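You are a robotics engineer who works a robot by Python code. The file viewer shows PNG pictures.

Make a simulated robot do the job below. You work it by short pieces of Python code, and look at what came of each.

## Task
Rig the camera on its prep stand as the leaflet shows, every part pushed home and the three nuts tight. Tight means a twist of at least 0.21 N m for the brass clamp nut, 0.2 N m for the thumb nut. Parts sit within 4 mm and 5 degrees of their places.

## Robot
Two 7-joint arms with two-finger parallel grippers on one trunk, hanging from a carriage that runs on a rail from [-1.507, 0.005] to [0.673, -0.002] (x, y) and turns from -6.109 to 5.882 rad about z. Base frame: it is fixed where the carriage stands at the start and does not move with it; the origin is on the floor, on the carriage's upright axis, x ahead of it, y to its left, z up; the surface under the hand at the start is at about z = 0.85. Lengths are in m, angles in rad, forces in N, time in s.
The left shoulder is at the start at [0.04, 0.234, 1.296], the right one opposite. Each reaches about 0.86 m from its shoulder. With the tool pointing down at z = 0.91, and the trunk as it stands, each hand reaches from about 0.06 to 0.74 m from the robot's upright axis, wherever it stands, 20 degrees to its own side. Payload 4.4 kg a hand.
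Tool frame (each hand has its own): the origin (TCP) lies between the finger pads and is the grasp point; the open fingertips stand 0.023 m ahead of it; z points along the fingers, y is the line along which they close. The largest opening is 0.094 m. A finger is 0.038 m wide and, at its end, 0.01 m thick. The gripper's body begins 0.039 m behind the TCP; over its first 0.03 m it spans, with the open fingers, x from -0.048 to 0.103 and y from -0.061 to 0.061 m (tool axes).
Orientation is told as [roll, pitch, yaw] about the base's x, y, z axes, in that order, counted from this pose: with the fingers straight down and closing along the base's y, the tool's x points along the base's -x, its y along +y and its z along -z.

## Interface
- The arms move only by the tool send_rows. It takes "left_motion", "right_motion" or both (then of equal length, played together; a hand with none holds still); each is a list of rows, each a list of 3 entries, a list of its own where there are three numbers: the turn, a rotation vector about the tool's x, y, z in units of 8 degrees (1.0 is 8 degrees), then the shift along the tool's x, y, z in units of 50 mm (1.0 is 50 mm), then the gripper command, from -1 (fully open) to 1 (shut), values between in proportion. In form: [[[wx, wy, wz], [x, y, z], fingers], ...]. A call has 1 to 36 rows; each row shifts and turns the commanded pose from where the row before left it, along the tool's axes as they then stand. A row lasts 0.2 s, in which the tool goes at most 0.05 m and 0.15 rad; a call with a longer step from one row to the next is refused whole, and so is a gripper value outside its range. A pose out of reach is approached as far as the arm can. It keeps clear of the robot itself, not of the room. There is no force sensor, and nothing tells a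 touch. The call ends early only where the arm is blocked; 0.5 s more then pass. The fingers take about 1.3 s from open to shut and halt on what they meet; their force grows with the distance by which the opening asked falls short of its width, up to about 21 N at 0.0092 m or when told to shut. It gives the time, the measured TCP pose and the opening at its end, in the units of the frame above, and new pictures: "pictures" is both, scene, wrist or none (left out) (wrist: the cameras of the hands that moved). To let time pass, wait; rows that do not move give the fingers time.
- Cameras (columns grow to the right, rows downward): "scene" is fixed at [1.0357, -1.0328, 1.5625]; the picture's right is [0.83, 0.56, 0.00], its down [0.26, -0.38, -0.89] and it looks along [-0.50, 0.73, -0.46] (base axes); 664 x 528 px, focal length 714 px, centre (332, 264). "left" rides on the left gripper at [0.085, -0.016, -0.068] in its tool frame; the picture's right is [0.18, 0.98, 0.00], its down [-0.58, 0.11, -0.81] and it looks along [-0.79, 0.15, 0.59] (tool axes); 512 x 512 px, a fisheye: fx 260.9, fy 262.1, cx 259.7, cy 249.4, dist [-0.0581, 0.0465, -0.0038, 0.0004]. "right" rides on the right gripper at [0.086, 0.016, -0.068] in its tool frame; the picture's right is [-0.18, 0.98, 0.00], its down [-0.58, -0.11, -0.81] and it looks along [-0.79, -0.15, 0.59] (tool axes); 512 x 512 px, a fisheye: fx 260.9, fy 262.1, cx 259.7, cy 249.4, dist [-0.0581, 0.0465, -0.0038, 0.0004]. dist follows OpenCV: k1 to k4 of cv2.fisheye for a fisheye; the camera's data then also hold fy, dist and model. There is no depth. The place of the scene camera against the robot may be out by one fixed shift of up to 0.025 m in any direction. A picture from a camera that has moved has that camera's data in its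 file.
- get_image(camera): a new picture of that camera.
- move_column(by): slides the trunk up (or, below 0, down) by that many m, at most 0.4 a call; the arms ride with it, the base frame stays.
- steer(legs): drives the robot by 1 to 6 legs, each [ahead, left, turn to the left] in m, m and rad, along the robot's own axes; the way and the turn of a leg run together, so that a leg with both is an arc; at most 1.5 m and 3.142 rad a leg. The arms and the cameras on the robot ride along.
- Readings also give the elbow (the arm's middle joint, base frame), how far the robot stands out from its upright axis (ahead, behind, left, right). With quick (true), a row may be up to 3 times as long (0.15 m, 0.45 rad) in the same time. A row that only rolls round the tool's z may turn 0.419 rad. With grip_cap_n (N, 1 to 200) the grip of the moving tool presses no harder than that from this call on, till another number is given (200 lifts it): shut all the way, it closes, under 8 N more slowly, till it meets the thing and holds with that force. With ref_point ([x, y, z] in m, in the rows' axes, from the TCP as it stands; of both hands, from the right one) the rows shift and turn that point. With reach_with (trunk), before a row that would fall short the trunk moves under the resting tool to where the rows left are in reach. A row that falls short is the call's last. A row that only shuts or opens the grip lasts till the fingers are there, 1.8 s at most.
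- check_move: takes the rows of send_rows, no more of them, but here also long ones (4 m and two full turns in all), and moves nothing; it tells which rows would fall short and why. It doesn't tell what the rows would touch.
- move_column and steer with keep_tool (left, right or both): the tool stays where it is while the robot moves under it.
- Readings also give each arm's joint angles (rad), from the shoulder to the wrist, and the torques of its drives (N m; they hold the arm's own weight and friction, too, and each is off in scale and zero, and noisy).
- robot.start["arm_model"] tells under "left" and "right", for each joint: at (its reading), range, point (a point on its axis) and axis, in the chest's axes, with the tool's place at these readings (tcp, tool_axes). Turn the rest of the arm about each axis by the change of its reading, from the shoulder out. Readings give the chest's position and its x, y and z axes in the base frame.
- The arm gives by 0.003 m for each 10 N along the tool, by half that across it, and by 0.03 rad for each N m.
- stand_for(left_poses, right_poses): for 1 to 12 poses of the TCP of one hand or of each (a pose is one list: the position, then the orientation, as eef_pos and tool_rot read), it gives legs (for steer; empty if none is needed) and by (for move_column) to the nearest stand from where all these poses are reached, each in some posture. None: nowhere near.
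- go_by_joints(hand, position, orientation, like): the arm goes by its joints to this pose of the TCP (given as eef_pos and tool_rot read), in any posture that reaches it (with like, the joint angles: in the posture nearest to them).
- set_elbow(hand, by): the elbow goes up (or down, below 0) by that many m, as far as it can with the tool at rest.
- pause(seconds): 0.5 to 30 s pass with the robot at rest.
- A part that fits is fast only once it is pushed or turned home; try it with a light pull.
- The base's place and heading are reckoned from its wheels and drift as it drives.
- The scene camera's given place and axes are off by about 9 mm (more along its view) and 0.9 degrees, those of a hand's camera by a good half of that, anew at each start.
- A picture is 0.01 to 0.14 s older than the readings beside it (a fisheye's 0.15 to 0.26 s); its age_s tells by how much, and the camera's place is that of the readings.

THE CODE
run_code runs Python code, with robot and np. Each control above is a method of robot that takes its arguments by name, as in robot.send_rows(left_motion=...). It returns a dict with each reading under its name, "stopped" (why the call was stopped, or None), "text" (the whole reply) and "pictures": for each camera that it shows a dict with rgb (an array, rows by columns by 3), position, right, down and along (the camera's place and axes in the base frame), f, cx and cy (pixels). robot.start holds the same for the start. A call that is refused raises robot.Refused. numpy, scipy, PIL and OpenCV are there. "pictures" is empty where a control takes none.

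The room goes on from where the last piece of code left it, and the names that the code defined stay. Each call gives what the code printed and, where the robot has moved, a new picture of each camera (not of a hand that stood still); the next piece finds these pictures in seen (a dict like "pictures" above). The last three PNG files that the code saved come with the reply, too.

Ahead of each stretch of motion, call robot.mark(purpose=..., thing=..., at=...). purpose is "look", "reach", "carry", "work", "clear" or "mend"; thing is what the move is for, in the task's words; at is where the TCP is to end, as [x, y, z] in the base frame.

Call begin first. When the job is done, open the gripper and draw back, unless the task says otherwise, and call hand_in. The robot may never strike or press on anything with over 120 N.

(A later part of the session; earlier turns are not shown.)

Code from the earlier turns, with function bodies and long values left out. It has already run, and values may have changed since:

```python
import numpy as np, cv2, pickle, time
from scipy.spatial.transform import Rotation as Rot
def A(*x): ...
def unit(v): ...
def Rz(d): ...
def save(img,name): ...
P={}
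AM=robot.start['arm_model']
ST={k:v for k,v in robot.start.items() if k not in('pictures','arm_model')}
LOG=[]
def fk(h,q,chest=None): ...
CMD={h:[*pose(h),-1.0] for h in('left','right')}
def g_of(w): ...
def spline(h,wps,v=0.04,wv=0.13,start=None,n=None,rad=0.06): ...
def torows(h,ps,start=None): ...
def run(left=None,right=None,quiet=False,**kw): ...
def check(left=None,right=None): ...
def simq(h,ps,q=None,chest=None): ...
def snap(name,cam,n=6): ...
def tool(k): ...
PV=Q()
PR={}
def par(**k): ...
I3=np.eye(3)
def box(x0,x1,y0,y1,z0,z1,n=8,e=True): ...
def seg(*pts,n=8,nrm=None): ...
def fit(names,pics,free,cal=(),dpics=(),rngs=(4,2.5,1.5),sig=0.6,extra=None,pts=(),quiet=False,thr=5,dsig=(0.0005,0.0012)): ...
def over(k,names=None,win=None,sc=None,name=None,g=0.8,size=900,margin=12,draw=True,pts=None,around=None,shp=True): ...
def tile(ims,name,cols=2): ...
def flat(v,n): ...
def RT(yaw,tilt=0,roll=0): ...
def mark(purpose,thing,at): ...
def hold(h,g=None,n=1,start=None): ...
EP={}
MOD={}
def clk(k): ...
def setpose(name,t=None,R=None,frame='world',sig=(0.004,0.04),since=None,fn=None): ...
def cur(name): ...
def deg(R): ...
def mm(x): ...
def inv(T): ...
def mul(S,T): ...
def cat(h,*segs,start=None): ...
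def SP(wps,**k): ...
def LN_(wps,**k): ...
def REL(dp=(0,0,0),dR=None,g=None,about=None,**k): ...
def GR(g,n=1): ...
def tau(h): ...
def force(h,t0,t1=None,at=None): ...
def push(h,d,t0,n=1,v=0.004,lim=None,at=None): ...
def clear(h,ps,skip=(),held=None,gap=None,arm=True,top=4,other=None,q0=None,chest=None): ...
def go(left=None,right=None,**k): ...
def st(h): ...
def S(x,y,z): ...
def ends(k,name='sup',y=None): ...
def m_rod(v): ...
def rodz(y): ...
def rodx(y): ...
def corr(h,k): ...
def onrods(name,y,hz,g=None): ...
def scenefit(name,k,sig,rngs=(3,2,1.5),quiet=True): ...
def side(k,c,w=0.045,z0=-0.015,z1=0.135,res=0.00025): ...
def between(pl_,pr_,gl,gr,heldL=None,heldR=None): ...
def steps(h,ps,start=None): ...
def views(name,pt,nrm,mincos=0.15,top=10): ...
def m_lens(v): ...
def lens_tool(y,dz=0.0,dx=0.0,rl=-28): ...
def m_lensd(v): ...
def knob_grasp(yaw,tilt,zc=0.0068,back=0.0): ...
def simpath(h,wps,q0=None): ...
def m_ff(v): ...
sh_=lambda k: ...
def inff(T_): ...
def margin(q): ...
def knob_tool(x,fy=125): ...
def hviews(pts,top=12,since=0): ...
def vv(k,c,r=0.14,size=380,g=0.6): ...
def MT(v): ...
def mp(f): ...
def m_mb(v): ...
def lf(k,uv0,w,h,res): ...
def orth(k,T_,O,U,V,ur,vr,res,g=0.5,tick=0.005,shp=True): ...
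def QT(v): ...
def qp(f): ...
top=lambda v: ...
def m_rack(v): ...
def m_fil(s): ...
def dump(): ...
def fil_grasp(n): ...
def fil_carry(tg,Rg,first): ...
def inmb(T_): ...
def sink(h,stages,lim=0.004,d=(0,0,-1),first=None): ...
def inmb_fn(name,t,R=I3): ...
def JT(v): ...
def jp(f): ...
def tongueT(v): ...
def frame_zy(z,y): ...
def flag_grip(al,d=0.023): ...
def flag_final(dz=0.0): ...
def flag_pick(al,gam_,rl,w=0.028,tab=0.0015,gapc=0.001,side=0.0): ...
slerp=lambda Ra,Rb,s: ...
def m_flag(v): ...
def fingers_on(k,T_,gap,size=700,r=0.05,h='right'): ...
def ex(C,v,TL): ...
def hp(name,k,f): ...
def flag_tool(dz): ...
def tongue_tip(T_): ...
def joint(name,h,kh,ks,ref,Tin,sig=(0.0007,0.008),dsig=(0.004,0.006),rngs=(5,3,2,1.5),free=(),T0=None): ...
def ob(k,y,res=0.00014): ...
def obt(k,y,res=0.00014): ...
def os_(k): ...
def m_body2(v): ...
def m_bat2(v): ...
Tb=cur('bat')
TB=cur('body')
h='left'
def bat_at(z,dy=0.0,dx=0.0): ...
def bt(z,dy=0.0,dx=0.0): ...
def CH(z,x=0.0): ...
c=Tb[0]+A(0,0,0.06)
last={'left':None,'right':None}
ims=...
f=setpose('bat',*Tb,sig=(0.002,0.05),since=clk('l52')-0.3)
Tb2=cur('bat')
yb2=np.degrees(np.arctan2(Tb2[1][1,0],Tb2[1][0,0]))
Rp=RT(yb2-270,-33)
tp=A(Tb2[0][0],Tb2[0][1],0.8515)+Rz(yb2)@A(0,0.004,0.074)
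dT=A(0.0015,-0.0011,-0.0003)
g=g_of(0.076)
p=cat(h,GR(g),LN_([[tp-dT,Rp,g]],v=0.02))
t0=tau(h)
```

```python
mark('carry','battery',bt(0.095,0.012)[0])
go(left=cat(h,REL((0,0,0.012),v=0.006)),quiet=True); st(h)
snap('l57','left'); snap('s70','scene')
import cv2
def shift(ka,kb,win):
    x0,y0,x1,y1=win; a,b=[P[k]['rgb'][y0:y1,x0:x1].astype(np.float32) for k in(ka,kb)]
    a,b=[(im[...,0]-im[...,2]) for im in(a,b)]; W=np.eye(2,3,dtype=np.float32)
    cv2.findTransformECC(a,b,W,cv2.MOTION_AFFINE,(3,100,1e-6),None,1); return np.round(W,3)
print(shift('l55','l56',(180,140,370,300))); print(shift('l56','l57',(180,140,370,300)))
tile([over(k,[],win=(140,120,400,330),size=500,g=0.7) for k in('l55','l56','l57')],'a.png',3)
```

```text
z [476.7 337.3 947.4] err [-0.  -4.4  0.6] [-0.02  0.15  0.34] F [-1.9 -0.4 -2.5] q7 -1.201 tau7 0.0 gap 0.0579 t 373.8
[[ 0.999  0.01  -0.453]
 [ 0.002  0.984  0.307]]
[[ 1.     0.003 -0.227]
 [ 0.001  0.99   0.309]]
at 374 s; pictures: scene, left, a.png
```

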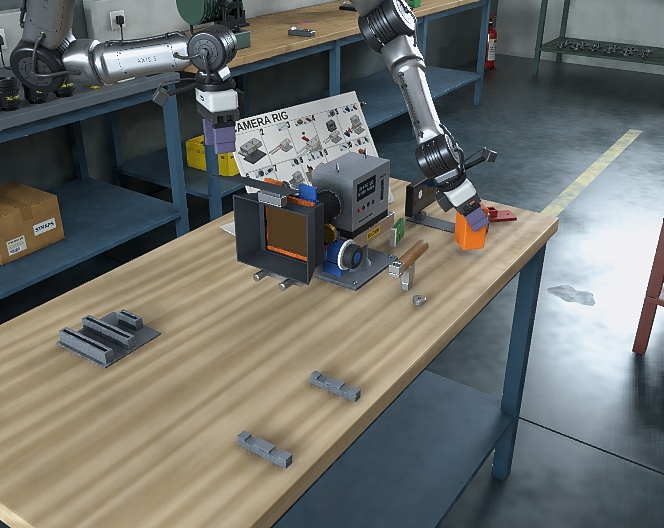

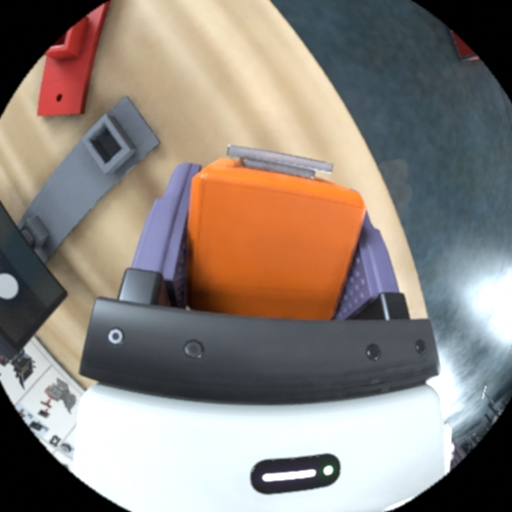

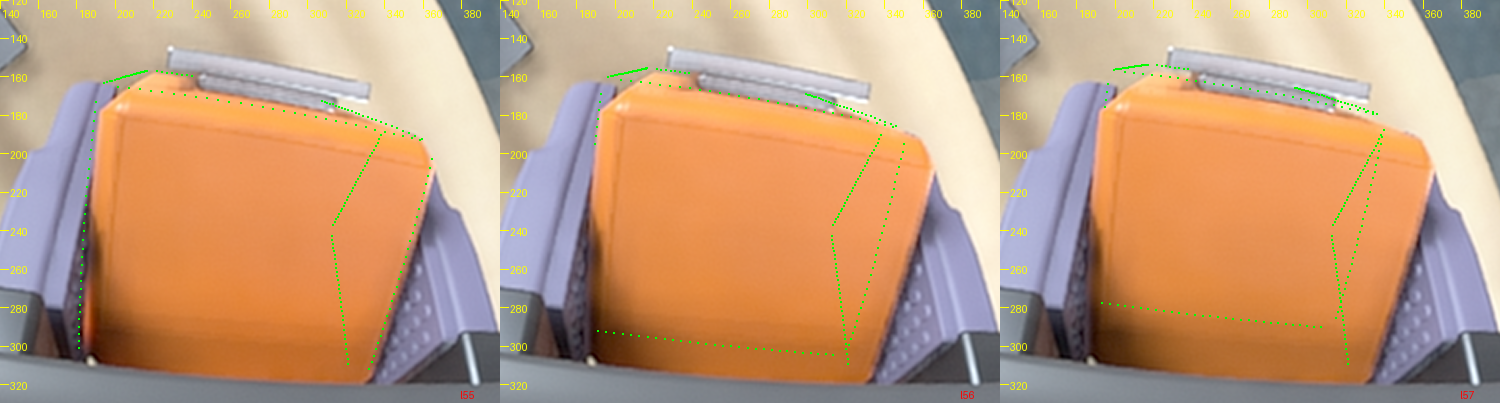

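```python
par(b_c=(0.0035,0.001),b_W=(0.029,0.0005),b_D=(0.025,0.001),b_H=(0.097,0.001),b_y1=(0.0318,0.001),b_y0=(0.028,0.001),b_nw=(0.0142,0.001))
def m_bat3(v):
    W,D,H,c=v.b_W,v.b_D,v.b_H,v.b_c; Z=A(0,0,1); N=A(0,-1,0); y=-v.b_y1-1e-4; z=v.b_z1+1e-4
    L=[box(-W,W,-D+c,D-c,c,H-c,n=10,e=False),box(-W+c,W-c,-D,D,c,H-c,e=False),box(-W+c,W-c,-D+c,D-c,0,H,e=False),box(-v.b_qw,v.b_qw,-v.b_y1,-v.b_y0,v.b_zt,v.b_z1,e=False),box(-v.b_tw,v.b_tw,-v.b_y1,-D+0.001,v.b_z0,v.b_z1,e=False)]
    e=1e-4
    for s in(-1,1):
        X=A(s,0,0); Y=A(0,s,0)
        L+=[seg((s*(W+e),-D+c,H-c),(s*(W+e),D-c,H-c),n=10,nrm=unit(X+Z*1.0)),seg((-W+c,s*(D-c),H+e),(W-c,s*(D-c),H+e),n=10,nrm=Z)]
        L+=[seg((s*(W+e),u*(D-c),c),(s*(W+e),u*(D-c),H-c),n=10,nrm=unit(X*2+A(0,u,0))) for u in(-1,1)]+[seg((u*(W-c),s*(D+e),c),(u*(W-c),s*(D+e),H-c),n=10,nrm=unit(Y*2+A(u,0,0))) for u in(-1,1)]
        L+=[seg((s*(W+e),-D+c,c),(s*(W+e),D-c,c),n=8,nrm=X),seg((-W+c,s*(D+e),c),(W-c,s*(D+e),c),n=8,nrm=Y)]
        L+=[seg((s*v.b_qw,y,v.b_zt),(s*v.b_qw,y,v.b_z1),n=10,nrm=unit(N-Z*0.1)),seg((s*v.b_qw,y,v.b_zt),(s*v.b_tw,y,v.b_z0),n=5,nrm=unit(N-Z*0.1)),seg((s*v.b_qw,-v.b_y1,z),(s*v.b_qw,-v.b_y0,z),n=4,nrm=Z),seg((s*(v.b_nw+0.001),-v.b_y0,z),(s*v.b_qw,-v.b_y0,z),n=4,nrm=Z)]
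    L+=[seg((-v.b_qw,y,z),(v.b_qw,y,z),n=12,nrm=Z),seg((-v.b_tw,y,v.b_z0),(v.b_tw,y,v.b_z0),n=6,nrm=unit(N-Z*0.1))]
    return L
MOD['bat']=m_bat3
fit(['bat'],['l47','l48','l49','l50','l51','l43','s66'],['bax','bay','baa','b_W','b_D','b_H','b_c','b_y1','b_y0','b_z1','b_qw'],dpics=['l47','l48','l49','l50','l51','l43'],rngs=(3,2,1.2),dsig=(0.001,0.002))
Tin_b=mul(inv(tool('l55')),cur('bat'))
f=setpose('bat',*Tin_b,frame='left',sig=(0.002,0.03),since=clk('l56')-0.1)
fit(['bat'],['l57','s70'],[f],rngs=(6,4,2,1.2)); Tin_b=cur('bat')
Tw=mul(tool('l57'),Tin_b); print(mm(Tin_b[0]),deg(Tw[1]@Rz(yb2).T), mm(inv(Tin_b)[0]))
tile([over('l51',['bat'],size=600),over('l47',['bat'],size=600),over('l57',['bat'],size=600),over('s70',['bat'],size=600)],'a.png')
```

```text
bax=480.5(0.3) bay=343.3(0.4) baa=2420.0(2.5) b_qw=20.2(0.1) b_z1=77.3(0.4) b_c=2.4(0.2) b_W=28.3(0.1) b_D=25.1(0.2) b_H=97.6(0.3) b_y1=32.0(0.2) b_y0=28.6(0.2)
l47 [ 0.3  1.1  0.8 -0.  -0.9 -0.6]; l48 [ 1.4  0.8  1.1 -0.1 -1.5 -0.5]; l49 [ 1.   0.9 -1.   0.8 -1.   0.1]; l50 [ 1.3  0.4 -0.6  0.2 -1.3 -0.2]; l51 [ 0.6 -0.8 -0.6 -0.1  0.4  1.3]; l43 [ 0.7  0.3 -0.6  0.2 -0.6 -0.2]; n {'l47': 104, 'l48': 108, 'l49': 87, 'l50': 92, 'l51': 46, 'l43': 59, 's66': 68} rms 0.43
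bat2_x=0.9(0.5) bat2_y=1.5(0.9) bat2_z=1.2(0.4) bat2_rx=0.9(9.1) bat2_ry=19.8(7.9) bat2_rz=-7.6(6.4)
n {'l57': 44, 's70': 42} rms 0.42
[-35.6   2.1  67.6] [ 0.   -1.75  0.28] [ 0.3  5.1 76.2]
at 374 s; pictures: a.png
```

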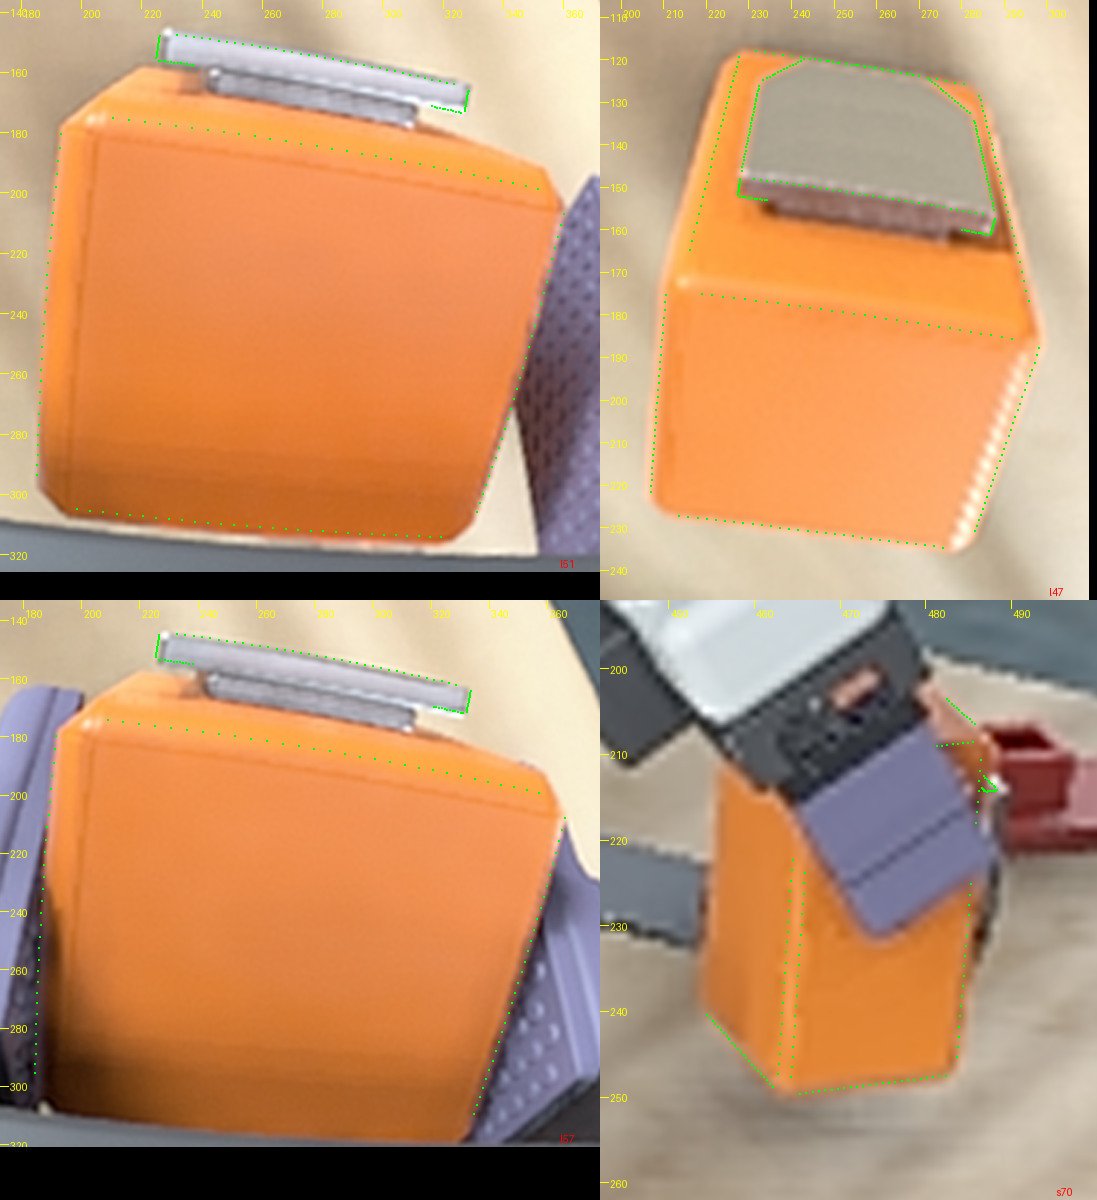

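```python
EP['bat'].pop()
Tin_b=mul(inv(tool('l55')),(A(Tb2[0][0],Tb2[0][1],0.8515),tool('l55')[1]@Rp.T@Rz(yb2)))
f=setpose('bat',*Tin_b,frame='left',sig=(0.002,0.004),since=clk('l55')-0.1)
fit(['bat'],['l55','l57','s70'],[f],dpics=['l57'],rngs=(6,4,2,1.2),dsig=(0.002,0.003)); Tin_b=cur('bat')
Tw=mul(tool('l57'),Tin_b); print(mm(Tin_b[0]),deg(Tw[1]@Rz(yb2).T), mm(inv(Tin_b)[0]))
def bat_at(z,dy=0.0,dx=0.0): return mul(TB,(A(dx,PV.c_l+PV.b_y1+0.0003+dy,z),I3))
e=bt(0.092,0.010); tl=-33
pc=cat(h,SP([[CMD[h][0]+A(-0.003,-0.003,0.05),RT(-120,tl),1],[A(0.455,0.325,1.07),RT(-60,tl),1],[A(0.39,0.29,1.125),RT(20,tl),1],[e[0],e[1],1]],v=0.03,wv=0.14))
print(len(pc),steps(h,pc)); clear(h,pc,skip=('bat',),held='bat',gap=0.058,top=6,other=CMD['right'])
go(left=pc[:15]); snap('l58','left'); print(shift('l57','l58',(180,140,370,290)))
```

```text
bat2_x=0.3(0.2) bat2_y=-0.3(0.3) bat2_z=-0.7(0.2) bat2_rx=-4.4(3.2) bat2_ry=3.8(3.5) bat2_rz=-0.6(2.9)
l57 [-0.  0.  0. -0. -0. -0.]; n {'l55': 41, 'l57': 44, 's70': 42} rms 0.5
[-36.6   0.4  66.1] [-0.1  -0.09  0.1 ] [ 0.   5.  75.4]
28 [0.14  0.029]
left [('body/held', 10.1, 27), ('body/hand', 38.6, 25), ('table/held', 49.1, 0), ('mon/held', 50.8, 0), ('body/arm', 56.2, 0), ('leaflet/arm', 63.0, 26)] ik 0.0 [-0.26  0.31  0.04  1.97  0.89 -1.63  1.71]
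t 377.3 chest [0.0005, -0.0001, 1.6051]
left pos [0.4197 0.3031 1.1019] err mm [ 2.1 -1.8  0.3] deg [0.04 0.17 0.02] gap 0.0 
   q [0.45, 0.511, -0.702, 1.312, 0.791, -1.983, 0.213] tau [15.67, 6.03, 7.93, 4.69, 0.09, -0.54, -0.04] elbow [0.2078, 0.3975, 1.3132]
Traceback (most recent call last):
  File "code238", line 10, in <module>
    go(left=pc[:15]); snap('l58','left'); print(shift('l57','l58',(180,140,370,290)))
                                                ~~~~~^^^^^^^^^^^^^^^^^^^^^^^^^^^^^^^
  File "code236", line 8, in shift
    cv2.findTransformECC(a,b,W,cv2.MOTION_AFFINE,(3,100,1e-6),None,1); return np.round(W,3)
    ~~~~~~~~~~~~~~~~~~~~^^^^^^^^^^^^^^^^^^^^^^^^^^^^^^^^^^^^^^^^^^^^^
cv2.error: OpenCV(4.12.0) /io/opencv/modules/video/src/ecc.cpp:589: error: (-7:Iterations do not converge) The algorithm stopped before its convergence. The correlation is going to be minimized. Images may be uncorrelated or non-overlapped in function 'findTransformECC'
at 377 s; pictures: scene, left
```

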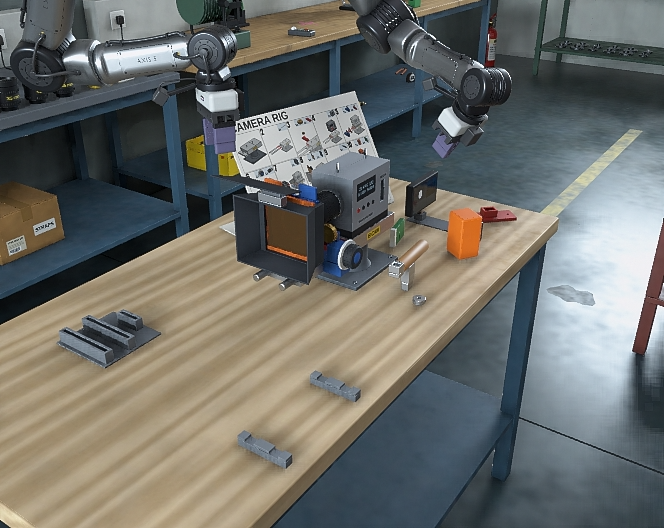

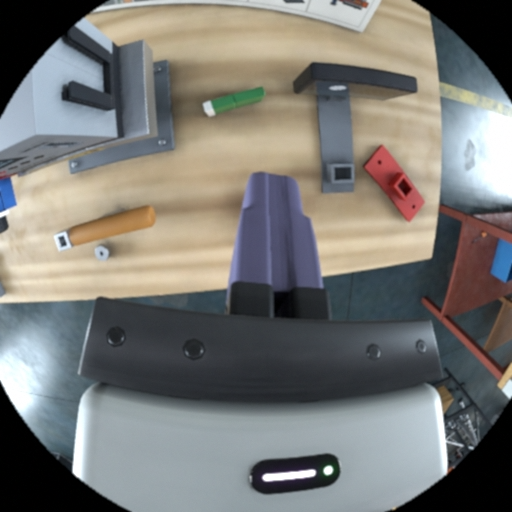

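```python
snap('s71','scene')
for L in LOG[-11:]:
    if 'left_joint torques' in L: print(L['clock'],L['left_eef_pos'],L['left_finger_gap'],L['left_joint torques'])
# gravity model of the left arm from the log
def reg(q,hh='left'):
    t,R,pts,axs=fk(hh,q); rows=np.zeros((7,0)); cols=[]
    # link frames: use next joint offset and axes as basis
    Rs=[]; Rc=np.array(ST['chest axes']).T; m=AM[hh]
    for i in range(7):
        Rc=Rc@Rot.from_rotvec(unit(m['axis'][i])*(q[i]-m['at'][i])).as_matrix(); Rs.append(Rc)
    Z=A(0,0,9.81)
    for l in range(7):
        c=np.zeros((7,4))
        for j in range(l+1):
            c[j,0]=axs[j]@np.cross(pts[l]-pts[j],Z)
            for k in range(3): c[j,1+k]=axs[j]@np.cross(Rs[l][:,k],Z)
        cols.append(c)
    return np.hstack(cols)
D=[(L['clock'],np.array(L['left_joint angles']),np.array(L['left_joint torques'])) for L in LOG if 'left_joint torques' in L]
free_=[d for d in D if not(21<d[0]<26.5 or 66<d[0]<171 or 174<d[0]<192 or 366<d[0]<376)]
print(len(D),len(free_))
res={}
for j in range(7):
    X=np.array([np.append(reg(d[1])[j],1) for d in free_]); y=np.array([d[2][j] for d in free_])
    w=np.linalg.solve(X.T@X+1e-3*np.eye(X.shape[1]),X.T@y); res[j]=w; print(j,'rms',round(np.std(y-X@w),3))
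for d in D[-10:]:
    r_=np.array([d[2][j]-np.append(reg(d[1])[j],1)@res[j] for j in range(7)])
    t,R,pts,axs=fk('left',d[1]); Jz=np.array([np.cross(axs[j],t-pts[j])[2] for j in range(7)])
    print(d[0],np.round(r_,2),'per N',np.round(Jz,2))
```

```text
362.4 [0.5046, 0.3682, 1.1337] 0.0794 [16.43, 9.16, 10.52, 2.07, -0.17, 0.14, -0.01]
365.2 [0.4777, 0.3412, 0.9318] 0.0877 [14.86, 5.43, 6.81, 1.57, -0.4, -0.03, -0.04]
366.7 [0.4776, 0.3411, 0.9318] 0.0579 [14.23, 6.14, 6.5, 1.32, -0.49, -0.07, 0.02]
368.3 [0.4761, 0.3404, 0.9625] 0.0586 [14.17, 6.25, 7.73, 1.89, -0.5, -0.01, -0.01]
369.9 [0.4766, 0.3401, 0.9276] 0.0764 [14.6, 6.22, 6.6, 1.58, -0.39, -0.12, -0.04]
371.1 [0.4766, 0.3401, 0.9277] 0.0579 [14.3, 5.85, 6.59, 1.34, -0.46, -0.09, -0.02]
371.7 [0.4771, 0.3399, 0.9272] 0.0579 [16.69, 6.45, 7.64, 1.62, -0.65, -0.09, -0.07]
372.1 [0.4764, 0.3406, 0.9315] 0.0579 [16.07, 5.99, 7.43, 1.28, -0.71, -0.13, -0.06]
372.8 [0.4776, 0.3399, 0.938] 0.0579 [15.73, 6.01, 7.41, 2.11, -0.82, -0.14, -0.05]
373.8 [0.4767, 0.3373, 0.9474] 0.0579 [16.29, 6.46, 8.1, 1.67, -0.78, -0.13, 0.0]
377.3 [0.4197, 0.3031, 1.1019] 0.0 [15.67, 6.03, 7.93, 4.69, 0.09, -0.54, -0.04]
269 176
0 rms 0.264
1 rms 0.256
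2 rms 0.13
3 rms 0.221
4 rms 0.059
5 rms 0.056
6 rms 0.023
365.2 [ 0.01 -0.02  0.03  0.13 -0.    0.08 -0.01] per N [ 0.44  0.09  0.15  0.08 -0.06 -0.03  0.  ]
366.7 [-0.63  0.71 -0.28 -0.11 -0.09  0.04  0.05] per N [ 0.44  0.09  0.15  0.08 -0.06 -0.03  0.  ]
368.3 [-0.74  0.91 -0.09 -0.14 -0.05  0.09  0.02] per N [ 0.44  0.09  0.18  0.1  -0.07 -0.03  0.  ]
369.9 [-0.26  0.55 -0.11  0.24 -0.   -0.02 -0.01] per N [ 0.44  0.09  0.15  0.08 -0.06 -0.03  0.  ]
371.1 [-0.56  0.18 -0.12  0.   -0.07  0.01  0.01] per N [ 0.44  0.09  0.15  0.08 -0.06 -0.03  0.  ]
371.7 [ 1.78  0.79  0.86  0.23 -0.26  0.01 -0.04] per N [ 0.44  0.09  0.15  0.08 -0.06 -0.03 -0.  ]
372.1 [ 1.18  0.32  0.53 -0.16 -0.31 -0.03 -0.03] per N [ 0.44  0.09  0.15  0.08 -0.06 -0.03  0.  ]
372.8 [ 0.84  0.36  0.34  0.57 -0.41 -0.04 -0.02] per N [ 0.44  0.09  0.16  0.08 -0.06 -0.03  0.  ]
373.8 [ 1.35  0.91  0.68 -0.09 -0.35 -0.03  0.03] per N [ 0.44  0.09  0.17  0.09 -0.07 -0.03  0.  ]
377.3 [-0.01  0.1   0.12  0.2   0.02 -0.01 -0.01] per N [ 0.38  0.06  0.16  0.18  0.02 -0.09  0.  ]
at 377 s; pictures: none, as the robot has not moved
```

```python
s_=[A(0.4767,0.3417,0.9468),Rp,1.0]
print([repr(r[2]) for r in torows(h,pc[:15],s_)])
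print([repr(x[2]) for x in pc[:15]])
print([repr(r[2]) for r in torows(h,cat(h,REL((0,0,0.03),v=0.02),start=s_),s_)])
print(np.round([np.concatenate(r[:2]) for r in torows(h,pc[:6],s_)],2))
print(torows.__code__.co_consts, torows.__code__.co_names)
f=setpose('bat',A(0.472,0.333,0.8515),Rz(150),sig=(0.01,0.2),since=377.0)
tile([over('s71',['bat'],around=(A(0.47,0.33,0.9),0.09),size=700),over('s66',['bat'],around=(A(0.47,0.33,0.9),0.09),size=700)],'a.png')
print(LOG[-1]['text'])
```

```text
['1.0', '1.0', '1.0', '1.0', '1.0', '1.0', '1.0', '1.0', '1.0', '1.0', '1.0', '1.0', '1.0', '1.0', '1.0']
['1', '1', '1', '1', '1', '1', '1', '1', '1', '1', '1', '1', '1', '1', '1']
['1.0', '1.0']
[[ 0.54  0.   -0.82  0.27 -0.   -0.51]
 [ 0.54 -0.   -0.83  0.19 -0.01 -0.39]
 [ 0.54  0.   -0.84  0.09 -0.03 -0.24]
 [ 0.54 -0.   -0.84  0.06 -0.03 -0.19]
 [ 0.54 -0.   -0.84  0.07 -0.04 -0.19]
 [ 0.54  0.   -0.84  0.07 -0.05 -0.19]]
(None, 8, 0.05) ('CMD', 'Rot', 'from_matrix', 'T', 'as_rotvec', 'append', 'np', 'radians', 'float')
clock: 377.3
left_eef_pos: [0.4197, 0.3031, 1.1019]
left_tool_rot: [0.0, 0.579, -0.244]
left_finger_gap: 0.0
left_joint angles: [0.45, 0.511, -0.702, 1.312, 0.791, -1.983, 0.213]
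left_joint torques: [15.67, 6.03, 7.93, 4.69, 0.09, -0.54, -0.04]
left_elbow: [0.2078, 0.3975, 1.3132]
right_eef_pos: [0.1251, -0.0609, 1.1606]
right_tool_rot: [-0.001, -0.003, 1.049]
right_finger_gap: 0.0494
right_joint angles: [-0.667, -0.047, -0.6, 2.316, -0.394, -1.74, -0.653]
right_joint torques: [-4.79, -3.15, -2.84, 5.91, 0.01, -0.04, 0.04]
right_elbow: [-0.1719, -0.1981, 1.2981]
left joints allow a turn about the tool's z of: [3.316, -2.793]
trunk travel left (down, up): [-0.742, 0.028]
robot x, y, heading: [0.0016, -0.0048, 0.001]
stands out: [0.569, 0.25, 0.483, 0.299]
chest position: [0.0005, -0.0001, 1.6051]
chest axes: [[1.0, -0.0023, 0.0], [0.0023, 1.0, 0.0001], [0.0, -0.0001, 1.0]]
at 377 s; pictures: a.png
```

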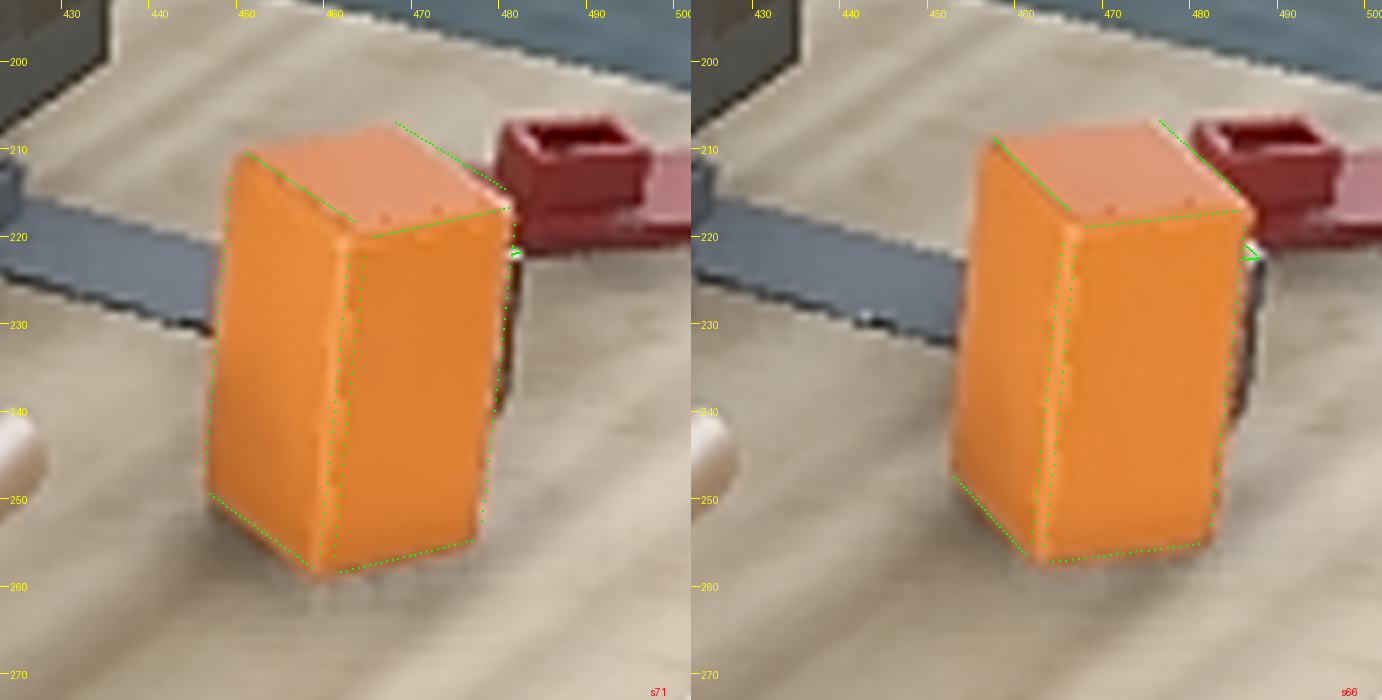

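```python
EP['bat'].pop()
par(bbx=(0.470,0.02),bby=(0.334,0.02),bba=(np.radians(149),0.3))
EP['bat'].append({'frame':'world','fn':lambda v:flat(v,'bb'),'from':377.0})
fit(['bat'],['s71'],['bbx','bby','bba'],rngs=(4,3,2,1.2))
Tb=cur('bat'); yb=np.degrees(np.arctan2(Tb[1][1,0],Tb[1][0,0])); print(mm(Tb[0]),yb)
Rp=RT(yb-270,0); tp=Tb[0]+A(0,0,0.077); Tin_b=mul(inv((tp,Rp)),Tb); g=g_of(0.088)
p=cat(h,SP([[A(0.455,0.33,1.06),RT(-75,-15),g],[tp+A(0,0,0.075),Rp,g]],v=0.035,wv=0.14))
p1=cat(h,LN_([[tp,Rp,g]],v=0.025),start=p[-1])
print(len(p)); clear(h,p+p1,top=5); check(left=p+p1)
e=bt(0.092,0.010)
p2=cat(h,SP([[tp+A(0,0,0.04),Rp,1],[A(0.445,0.32,1.05),RT(-60,0),1],[A(0.38,0.28,1.11),RT(20,0),1],[e[0],e[1],1]],v=0.03,wv=0.14),LN_([[*bt(0.012),1]]),start=p1[-1])
q1=simq(h,p+p1)[-1][0]; print(np.round(q1,2)); clear(h,p2,skip=('bat',),gap=0.058,q0=q1,top=6)
save(over('s71',['bat'],around=(A(0.47,0.33,0.9),0.09),size=700),'a.png')
```

```text
bbx=472.6(0.6) bby=331.6(0.7) bba=2538.5(16.2)
n {'s71': 74} rms 0.43
[472.6 331.6 851.5] 145.4460307232569
15
left [('bat/hand', 15.7, 16), ('mon/hand', 47.5, 17), ('table/hand', 54.5, 17), ('body/hand', 74.6, 0), ('bat/arm', 93.5, 17)] ik 0.0 [ 0.54  0.44 -1.08  0.71  0.96 -0.88 -1.91]
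every row is in reach
[ 0.54  0.44 -1.08  0.71  0.96 -0.88 -1.91]
left [('body/hand', 6.9, 31), ('leaflet/arm', 46.4, 31), ('stand/hand', 65.8, 31), ('body/arm', 68.0, 31), ('mon/hand', 74.1, 0), ('table/hand', 81.0, 0)] ik 0.0 [-0.22  0.21 -0.21  1.85  0.16 -1.59  1.83]
at 377 s; pictures: scene, a.png
```

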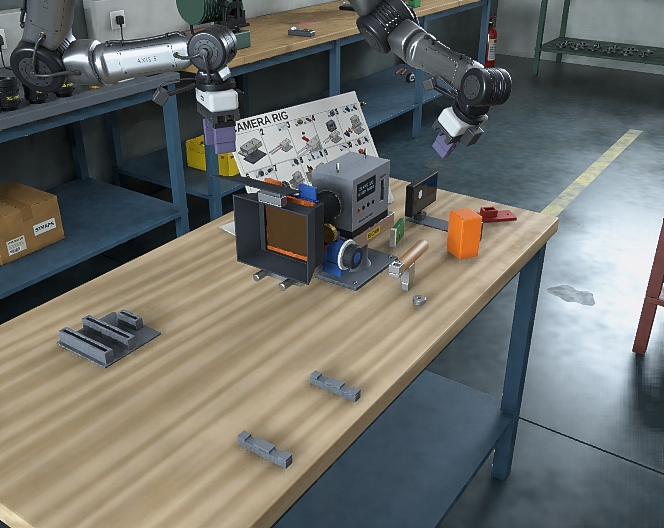

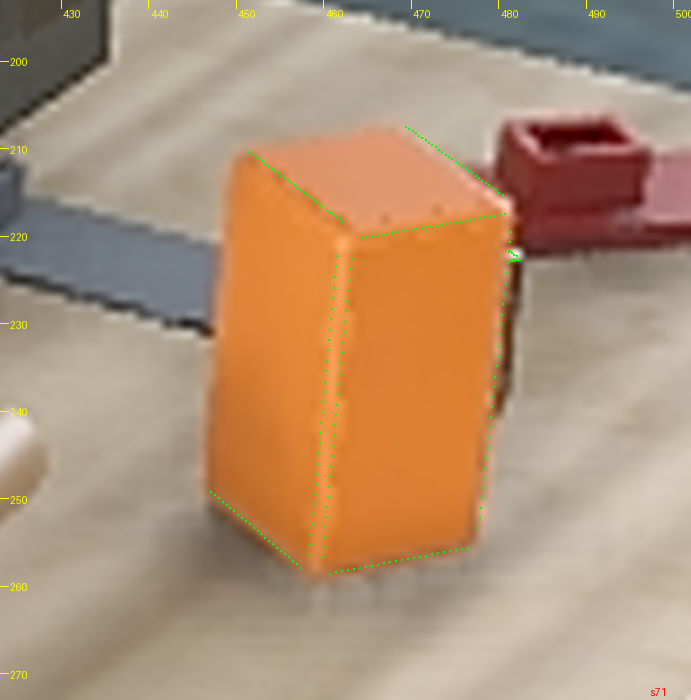

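```python
mark('mend','battery',tp)
go(left=p); snap('l59','left')
fit(['bat'],['l59','s71'],['bbx','bby','bba'],dpics=['l59'],rngs=(6,4,2,1.2),dsig=(0.0012,0.002))
Tb=cur('bat'); yb=np.degrees(np.arctan2(Tb[1][1,0],Tb[1][0,0])); print(mm(Tb[0]),yb)
dT,dR=corr(h,'l59'); print(mm(dT),deg(dR))
save(over('l59',['bat'],size=700),'a.png')
```

```text
t 380.9 chest [0.0004, -0.0002, 1.6055]
left pos [0.4741 0.3303 1.0034] err mm [ 1.5 -1.3 -0.1] deg [-0.01  0.29 -0.01] gap 0.0877 
   q [0.559, 0.639, -1.124, 1.133, 0.932, -1.058, -1.693] tau [15.81, 7.38, 8.71, 2.37, -0.04, 0.05, -0.05] elbow [0.2188, 0.4349, 1.344]
bbx=472.2(0.4) bby=331.5(0.6) bba=2551.7(4.3)
l59 [ 1.6  1.   1.4  0.6 -1.1 -0. ]; n {'l59': 110, 's71': 73} rms 0.44
[472.2 331.5 851.5] 146.20307030467183
[ 3.8 -0.6  2.6] [-0.08  0.19 -0.08]
at 381 s; pictures: scene, left, a.png
```

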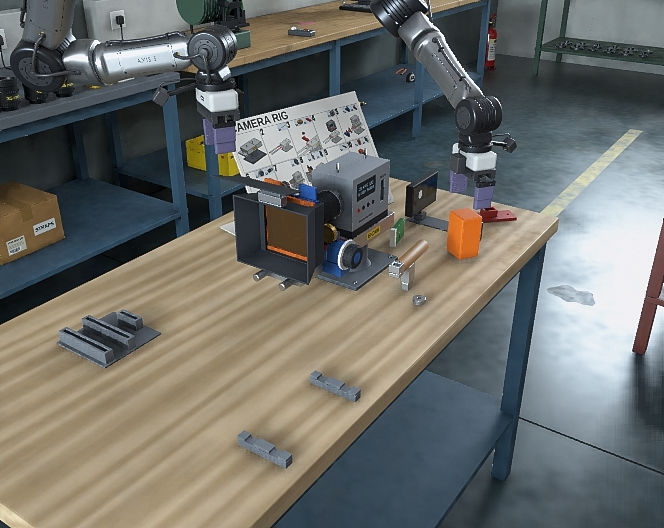

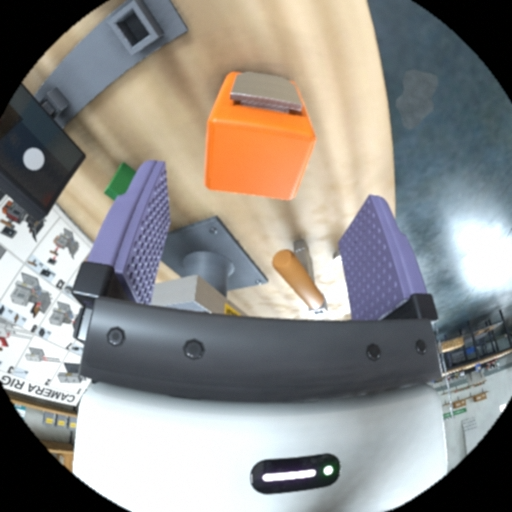

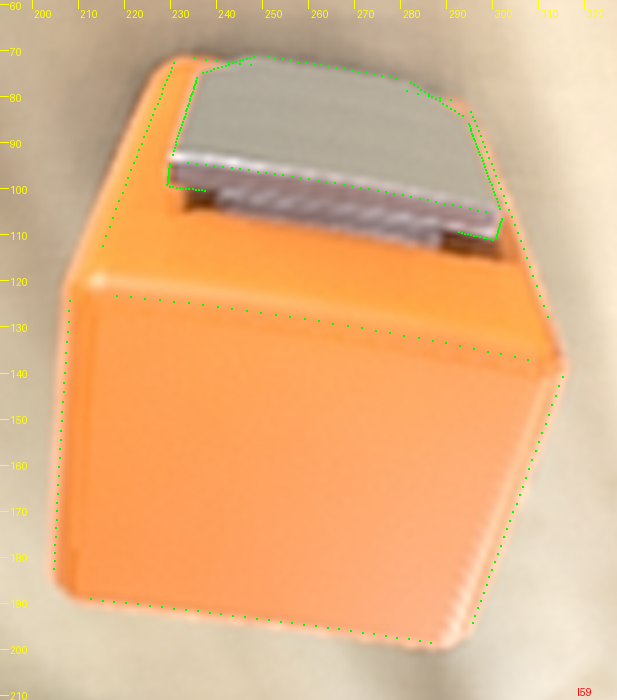

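```python
GW={'left':res}
def gres(hh='left'):
    q=np.array(ST[hh+'_joint angles']); X=reg(q,hh); return np.array([tau(hh)[j]-np.append(X[j],1)@GW[hh][j] for j in range(7)])
def Fabs(hh='left',at=None): return force(hh,np.zeros(7),gres(hh),at=at)
Rp=RT(yb-270,0); tp=Tb[0]+A(0,0,0.076); dT=A(0.003,-0.0008,0.002)
go(left=cat(h,LN_([[tp-dT,Rp,g_of(0.076)]],v=0.025)),quiet=True); snap('l60','left'); print('F',Fabs())
run(left=hold(h,1.0),quiet=True); snap('l61','left'); t0=tau(h); st(h); print('F',Fabs())
for i in range(3):
    push(h,(0,0,-0.002),t0,v=0.004); print('   Fabs',Fabs())
snap('l62','left')
def plate_px(k): 
    a=P[k]['rgb'][90:190,200:360].astype(np.float32); return a[...,0]-a[...,2]
def pshift(ka,kb):
    W=np.eye(2,3,dtype=np.float32); cv2.findTransformECC(plate_px(ka),plate_px(kb),W,cv2.MOTION_TRANSLATION,(3,100,1e-6),None,1); return np.round(W[:,2],2)
print(pshift('l61','l62'))
tile([over(k,['bat'],win=(140,80,400,330),size=500,g=0.7) for k in('l60','l61','l62')],'a.png',3)
```

```text
F [-0.4  0.2 -3. ]
z [472.6 331.  926.7] err [ 3.4 -1.3  1.2] [-0.1   0.06  0.21] F [0. 0. 0.] q7 -1.902 tau7 -0.03 gap 0.0578 t 383.5
F [-0.7  0.1 -2.8]
pos [472.6 331.  926.7] err [ 3.4 -1.3  3.2] [-0.16  0.17  0.21] F [-2.1 -0.4  4.2] gap 0.0578
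   Fabs [-2.9 -0.3  1.4]
pos [472.7 331.  926.7] err [ 3.5 -1.3  5.2] [-0.19  0.13  0.21] F [-2.9 -0.1  9.7] gap 0.0578
   Fabs [-3.6  0.1  6.9]
pos [472.7 331.  926.7] err [ 3.5 -1.3  7.2] [-0.19  0.13  0.21] F [-6.8 -0.8 18. ] gap 0.0578
   Fabs [-7.6 -0.7 15.1]
[-0.11  0.01]
at 385 s; pictures: scene, left, a.png
```

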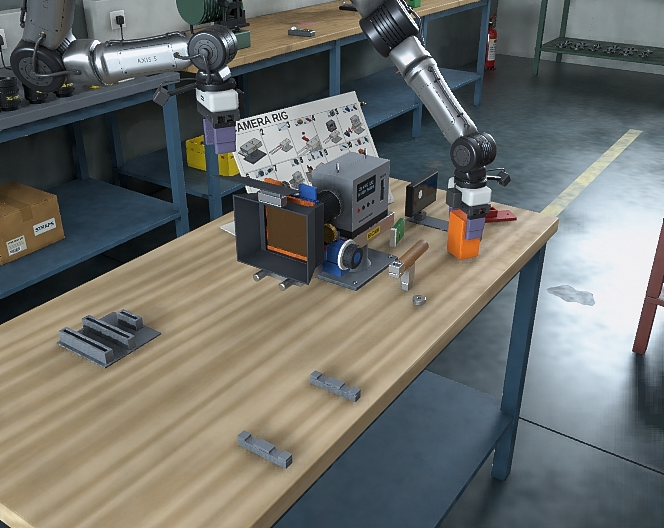

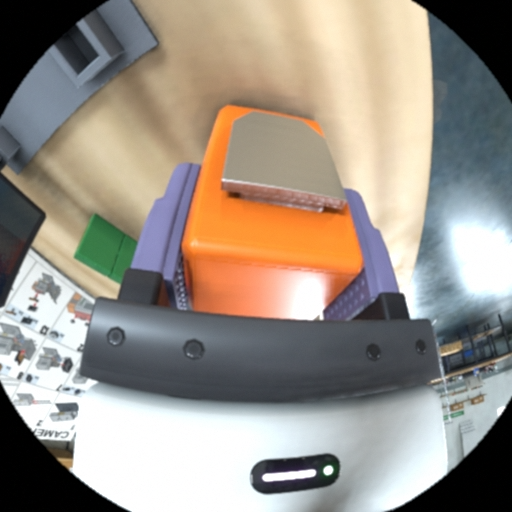

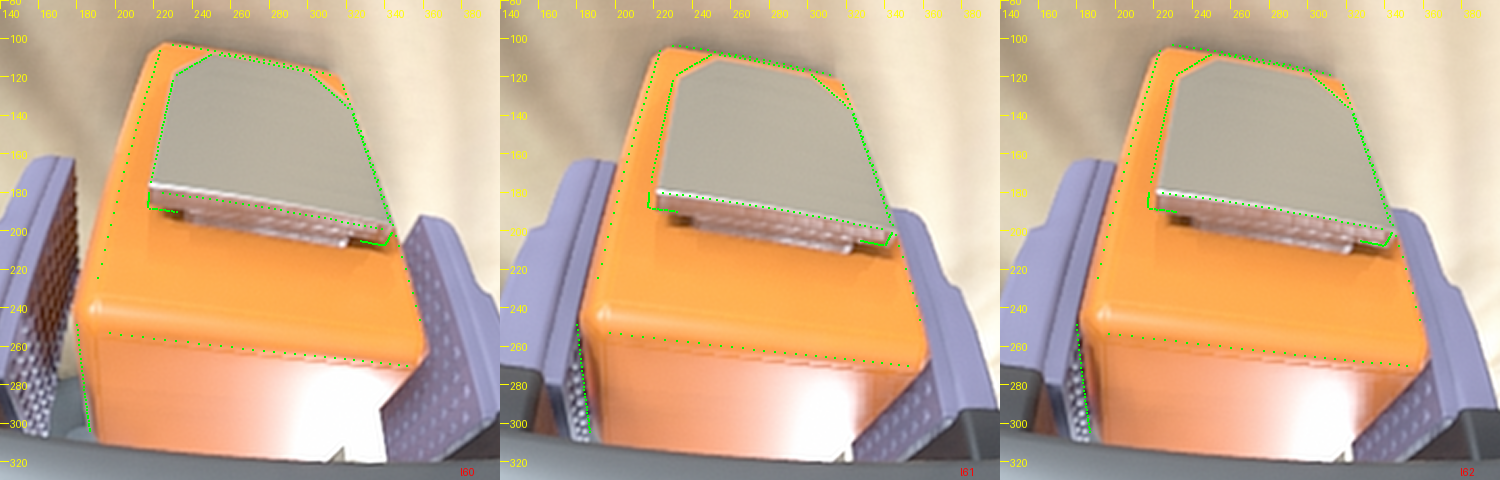

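```python
mark('carry','battery',bt(0.092,0.010)[0])
go(left=cat(h,REL((0,0,0.006),v=0.006),REL((0,0,0.02),v=0.012)),quiet=True); st(h); print(Fabs())
snap('l63','left'); snap('s72','scene'); print(pshift('l61','l63'))
```

```text
z [470.5 329.8 945.2] err [ 1.3 -2.5 -0.3] [-0.16  0.17  0.21] F [-0.6 -0.5 -4.5] q7 -1.812 tau7 0.0 gap 0.0578 t 385.8
[-1.7 -0.2 -4.3]
[-0.04  0.03]
at 386 s; pictures: scene, left
```

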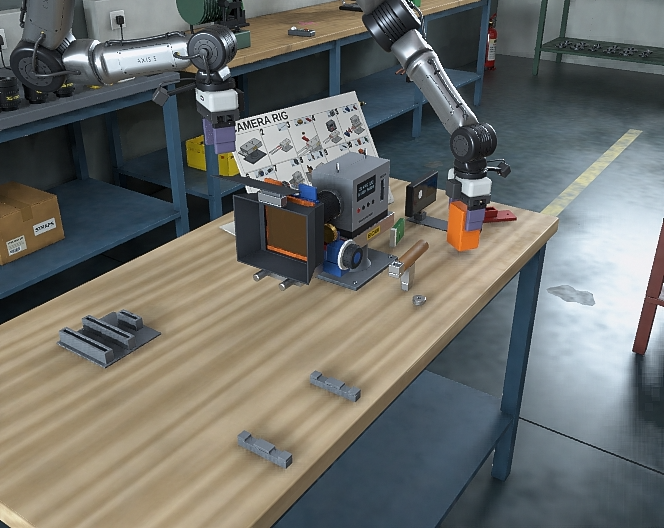

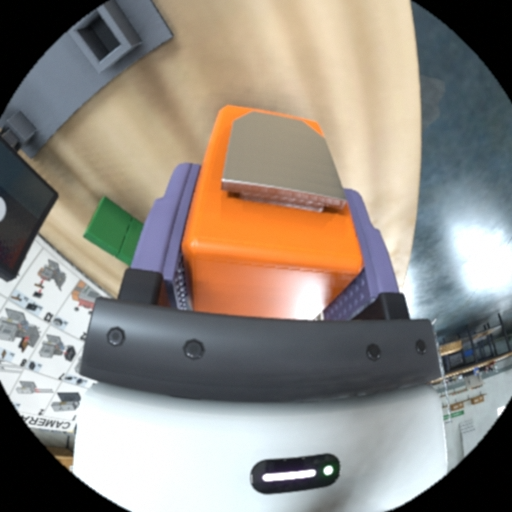

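```python
Tin_b=mul(inv(tool('l61')),(Tb[0],tool('l61')[1]@Rp.T@Tb[1]))
f=setpose('bat',*Tin_b,frame='left',sig=(0.002,0.004),since=clk('l61')-0.1)
fit(['bat'],['l61','l63','s72'],[f,'b_z0','b_zt','b_tw'],dpics=['l63'],rngs=(6,4,2,1.2),dsig=(0.002,0.003)); Tin_b=cur('bat')
print(mm(inv(Tin_b)[0]),deg(mul(CMD[h][:2],Tin_b)[1]@Tb[1].T))
e=bt(0.092,0.010)
def ease(wps,n,start,h='left',rad=0.05,k=0.18):
    """spline through wps in n rows with soft start and end"""
    dense=[start]+spline(h,wps,start=list(start),n=400,rad=rad) if False else [start]+cat(h,SP(wps,v=0.0015,wv=0.0175,rad=rad),start=start)
    u=np.linspace(0,1,2001); w=np.clip(np.minimum(u,1-u)/k,0,1)*0.85+0.15; s=np.cumsum(w); s=(s-s[0])/(s[-1]-s[0])
    return [dense[int(round(np.interp(i/n,u,s)*(len(dense)-1)))] for i in range(1,n+1)]
pc=ease([[A(0.455,0.32,0.965),RT(-60,0),1.0],[A(0.43,0.305,0.995),RT(20,0),1.0],[A(0.39,0.285,1.085),RT(75,0),1.0],[A(0.345,0.26,1.125),e[1],1.0],[e[0],e[1],1.0]],42,CMD[h])
print(len(pc),steps(h,pc)); clear(h,pc,skip=('bat',),held='bat',gap=0.058,top=6,other=CMD['right'])
print([(mm(x[0]).tolist()) for x in pc[::6]])
save(over('l63',['bat'],size=700),'a.png')
```

```text
b_z0=18.9(0.4) b_zt=37.1(0.6) b_tw=10.2(0.5) bat4_x=-0.4(0.1) bat4_y=0.9(0.2) bat4_z=-0.7(0.1) bat4_rx=-1.8(2.3) bat4_ry=-1.7(1.6) bat4_rz=3.6(2.3)
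l63 [-0. -0. -0. -0.  0. -0.]; n {'l61': 91, 'l63': 87, 's72': 41} rms 0.46
[ 0.4  0.3 74.4] [-0.14 -0.03 -0.21]
42 [0.157 0.012]
left [('body/held', 10.1, 41), ('body/hand', 11.7, 23), ('table/held', 20.6, 0), ('mon/held', 45.8, 0), ('leaflet/arm', 51.6, 36), ('stand/held', 63.8, 26)] ik 0.0 [-0.21  0.29 -0.2   2.08  0.24 -1.8   1.89]
[[468.7, 331.9, 946.1], [462.3, 326.3, 955.0], [450.6, 317.4, 970.3], [435.3, 308.2, 988.7], [411.5, 295.8, 1036.6], [377.6, 278.1, 1095.7], [327.8, 250.5, 1126.8]]
at 386 s; pictures: a.png
```

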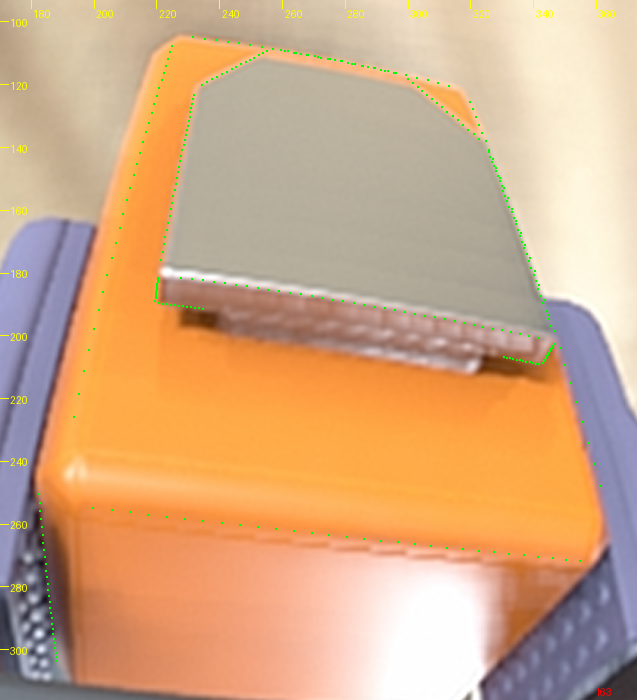

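```python
pc=ease([[A(0.46,0.325,0.968),RT(-60,0),1.0],[A(0.445,0.318,1.015),RT(20,0),1.0],[A(0.405,0.295,1.095),RT(72,0),1.0],[A(0.345,0.262,1.127),e[1],1.0],[e[0],e[1],1.0]],46,CMD[h])
print(len(pc),steps(h,pc)); clear(h,pc,skip=('bat',),held='bat',gap=0.058,top=6,other=CMD['right'])
go(left=pc[:22]); snap('l64','left'); print(pshift('l61','l64'))
save(orth('l63',mul(tool('l63'),Tin_b),(0,-PV.b_y1,0),(1,0,0),(0,0,-1),(-0.035,0.035),(-0.09,0.0),0.00014,g=1.0),'a.png')
```

```text
46 [0.14  0.012]
left [('body/held', 10.1, 45), ('table/held', 20.4, 0), ('body/hand', 30.2, 45), ('mon/held', 45.6, 0), ('leaflet/arm', 54.4, 40), ('mon/hand', 66.4, 0)] ik 0.0 [-0.2   0.32 -0.23  2.08  0.26 -1.79  1.93]
t 390.6 chest [0.0005, -0.0012, 1.6067]
left pos [0.4486 0.3162 1.0117] err mm [ 2.7 -2.2  0.5] deg [-0.26  0.12  0.25] gap 0.0578 
   q [0.269, 0.518, -0.59, 1.283, 0.607, -1.288, 0.56] tau [14.64, 7.7, 8.33, 5.42, -0.08, 0.14, -0.05] elbow [0.1543, 0.4059, 1.292]
[-1.43 -0.38]
at 391 s; pictures: scene, left, a.png
```

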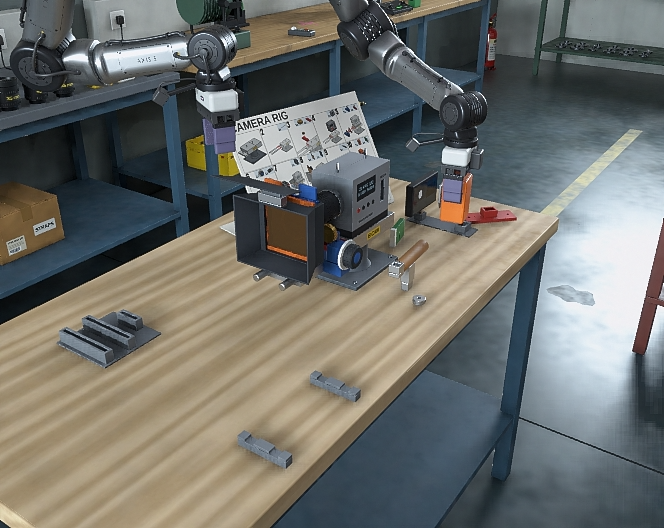

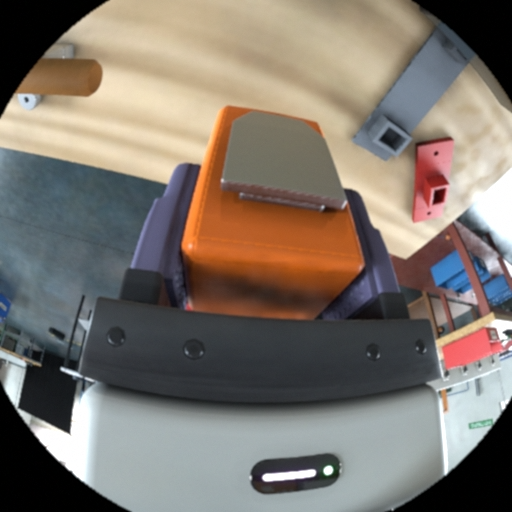

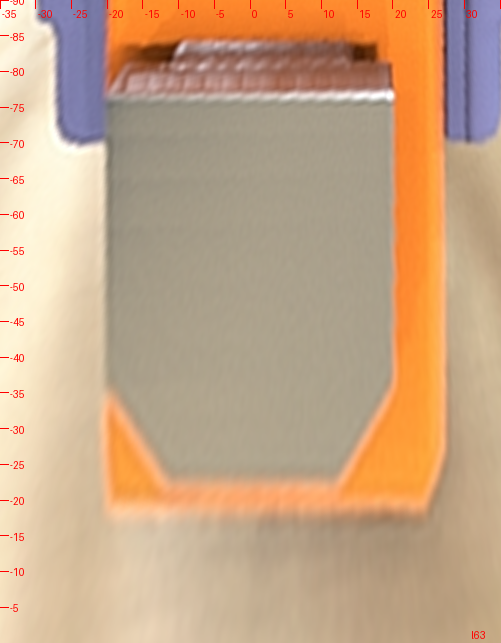

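```python
par(b_z0=(0.0225,0.001),b_zt=(0.0355,0.001),b_tw=(0.012,0.0005)); PV.b_z0,PV.b_zt,PV.b_tw=0.0225,0.0355,0.012
rest=ease([[A(0.405,0.295,1.095),RT(72,0),1.0],[A(0.345,0.262,1.124),e[1],1.0],[*bt(0.088,0.010),1.0]],24,CMD[h])
print(steps(h,rest)); clear(h,rest,skip=('bat',),held='bat',gap=0.058,top=5,other=CMD['right'])
go(left=rest); snap('l65','left'); snap('s73','scene')
fit(['body','bat'],['l65'],[],dpics=['l65'],rngs=(8,5,3,1.5),dsig=(0.004,0.008))
def rel_body(name,Tw): e=mul(inv(cur('body')),Tw); return mm(e[0]),deg(e[1])
print(rel_body('bat',mul(tool('l65'),Tin_b)), mm(corr(h,'l65')[0]),deg(corr(h,'l65')[1]))
tile([over('l65',['body','bat'],win=(60,20,460,330),size=800),over('s73',['body','bat'],around=(bat_at(0.09)[0],0.1),size=620)],'a.png')
```

```text
[0.114 0.012]
left [('body/held', 10.1, 23), ('body/hand', 27.9, 23), ('leaflet/arm', 56.3, 19), ('stand/held', 81.1, 13), ('han/held', 86.9, 3)] ik 0.0 [-0.2   0.32 -0.23  2.07  0.27 -1.77  1.93]
t 395.7 chest [0.0004, -0.0012, 1.6063]
left pos [0.3053 0.237  1.1268] err mm [-0.4 -1.3  1.4] deg [-0.19  0.33 -0.09] gap 0.0578 
   q [-0.188, 0.346, -0.258, 2.068, 0.29, -1.778, 1.962] tau [5.68, 4.32, 5.59, 7.6, -0.06, 0.16, 0.0] elbow [0.0049, 0.3524, 1.249]

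l65 [ 5.1 -2.4  0.5  0.1 -1.3  1.2]; n {'l65': 113} rms 0.53
(array([  5.6, 107.9,  90.6]), array([-0.15,  0.3 , -0.11])) [ 5.9 -4.4  2.6] [-0.15  0.31 -0.11]
at 396 s; pictures: scene, left, a.png
```

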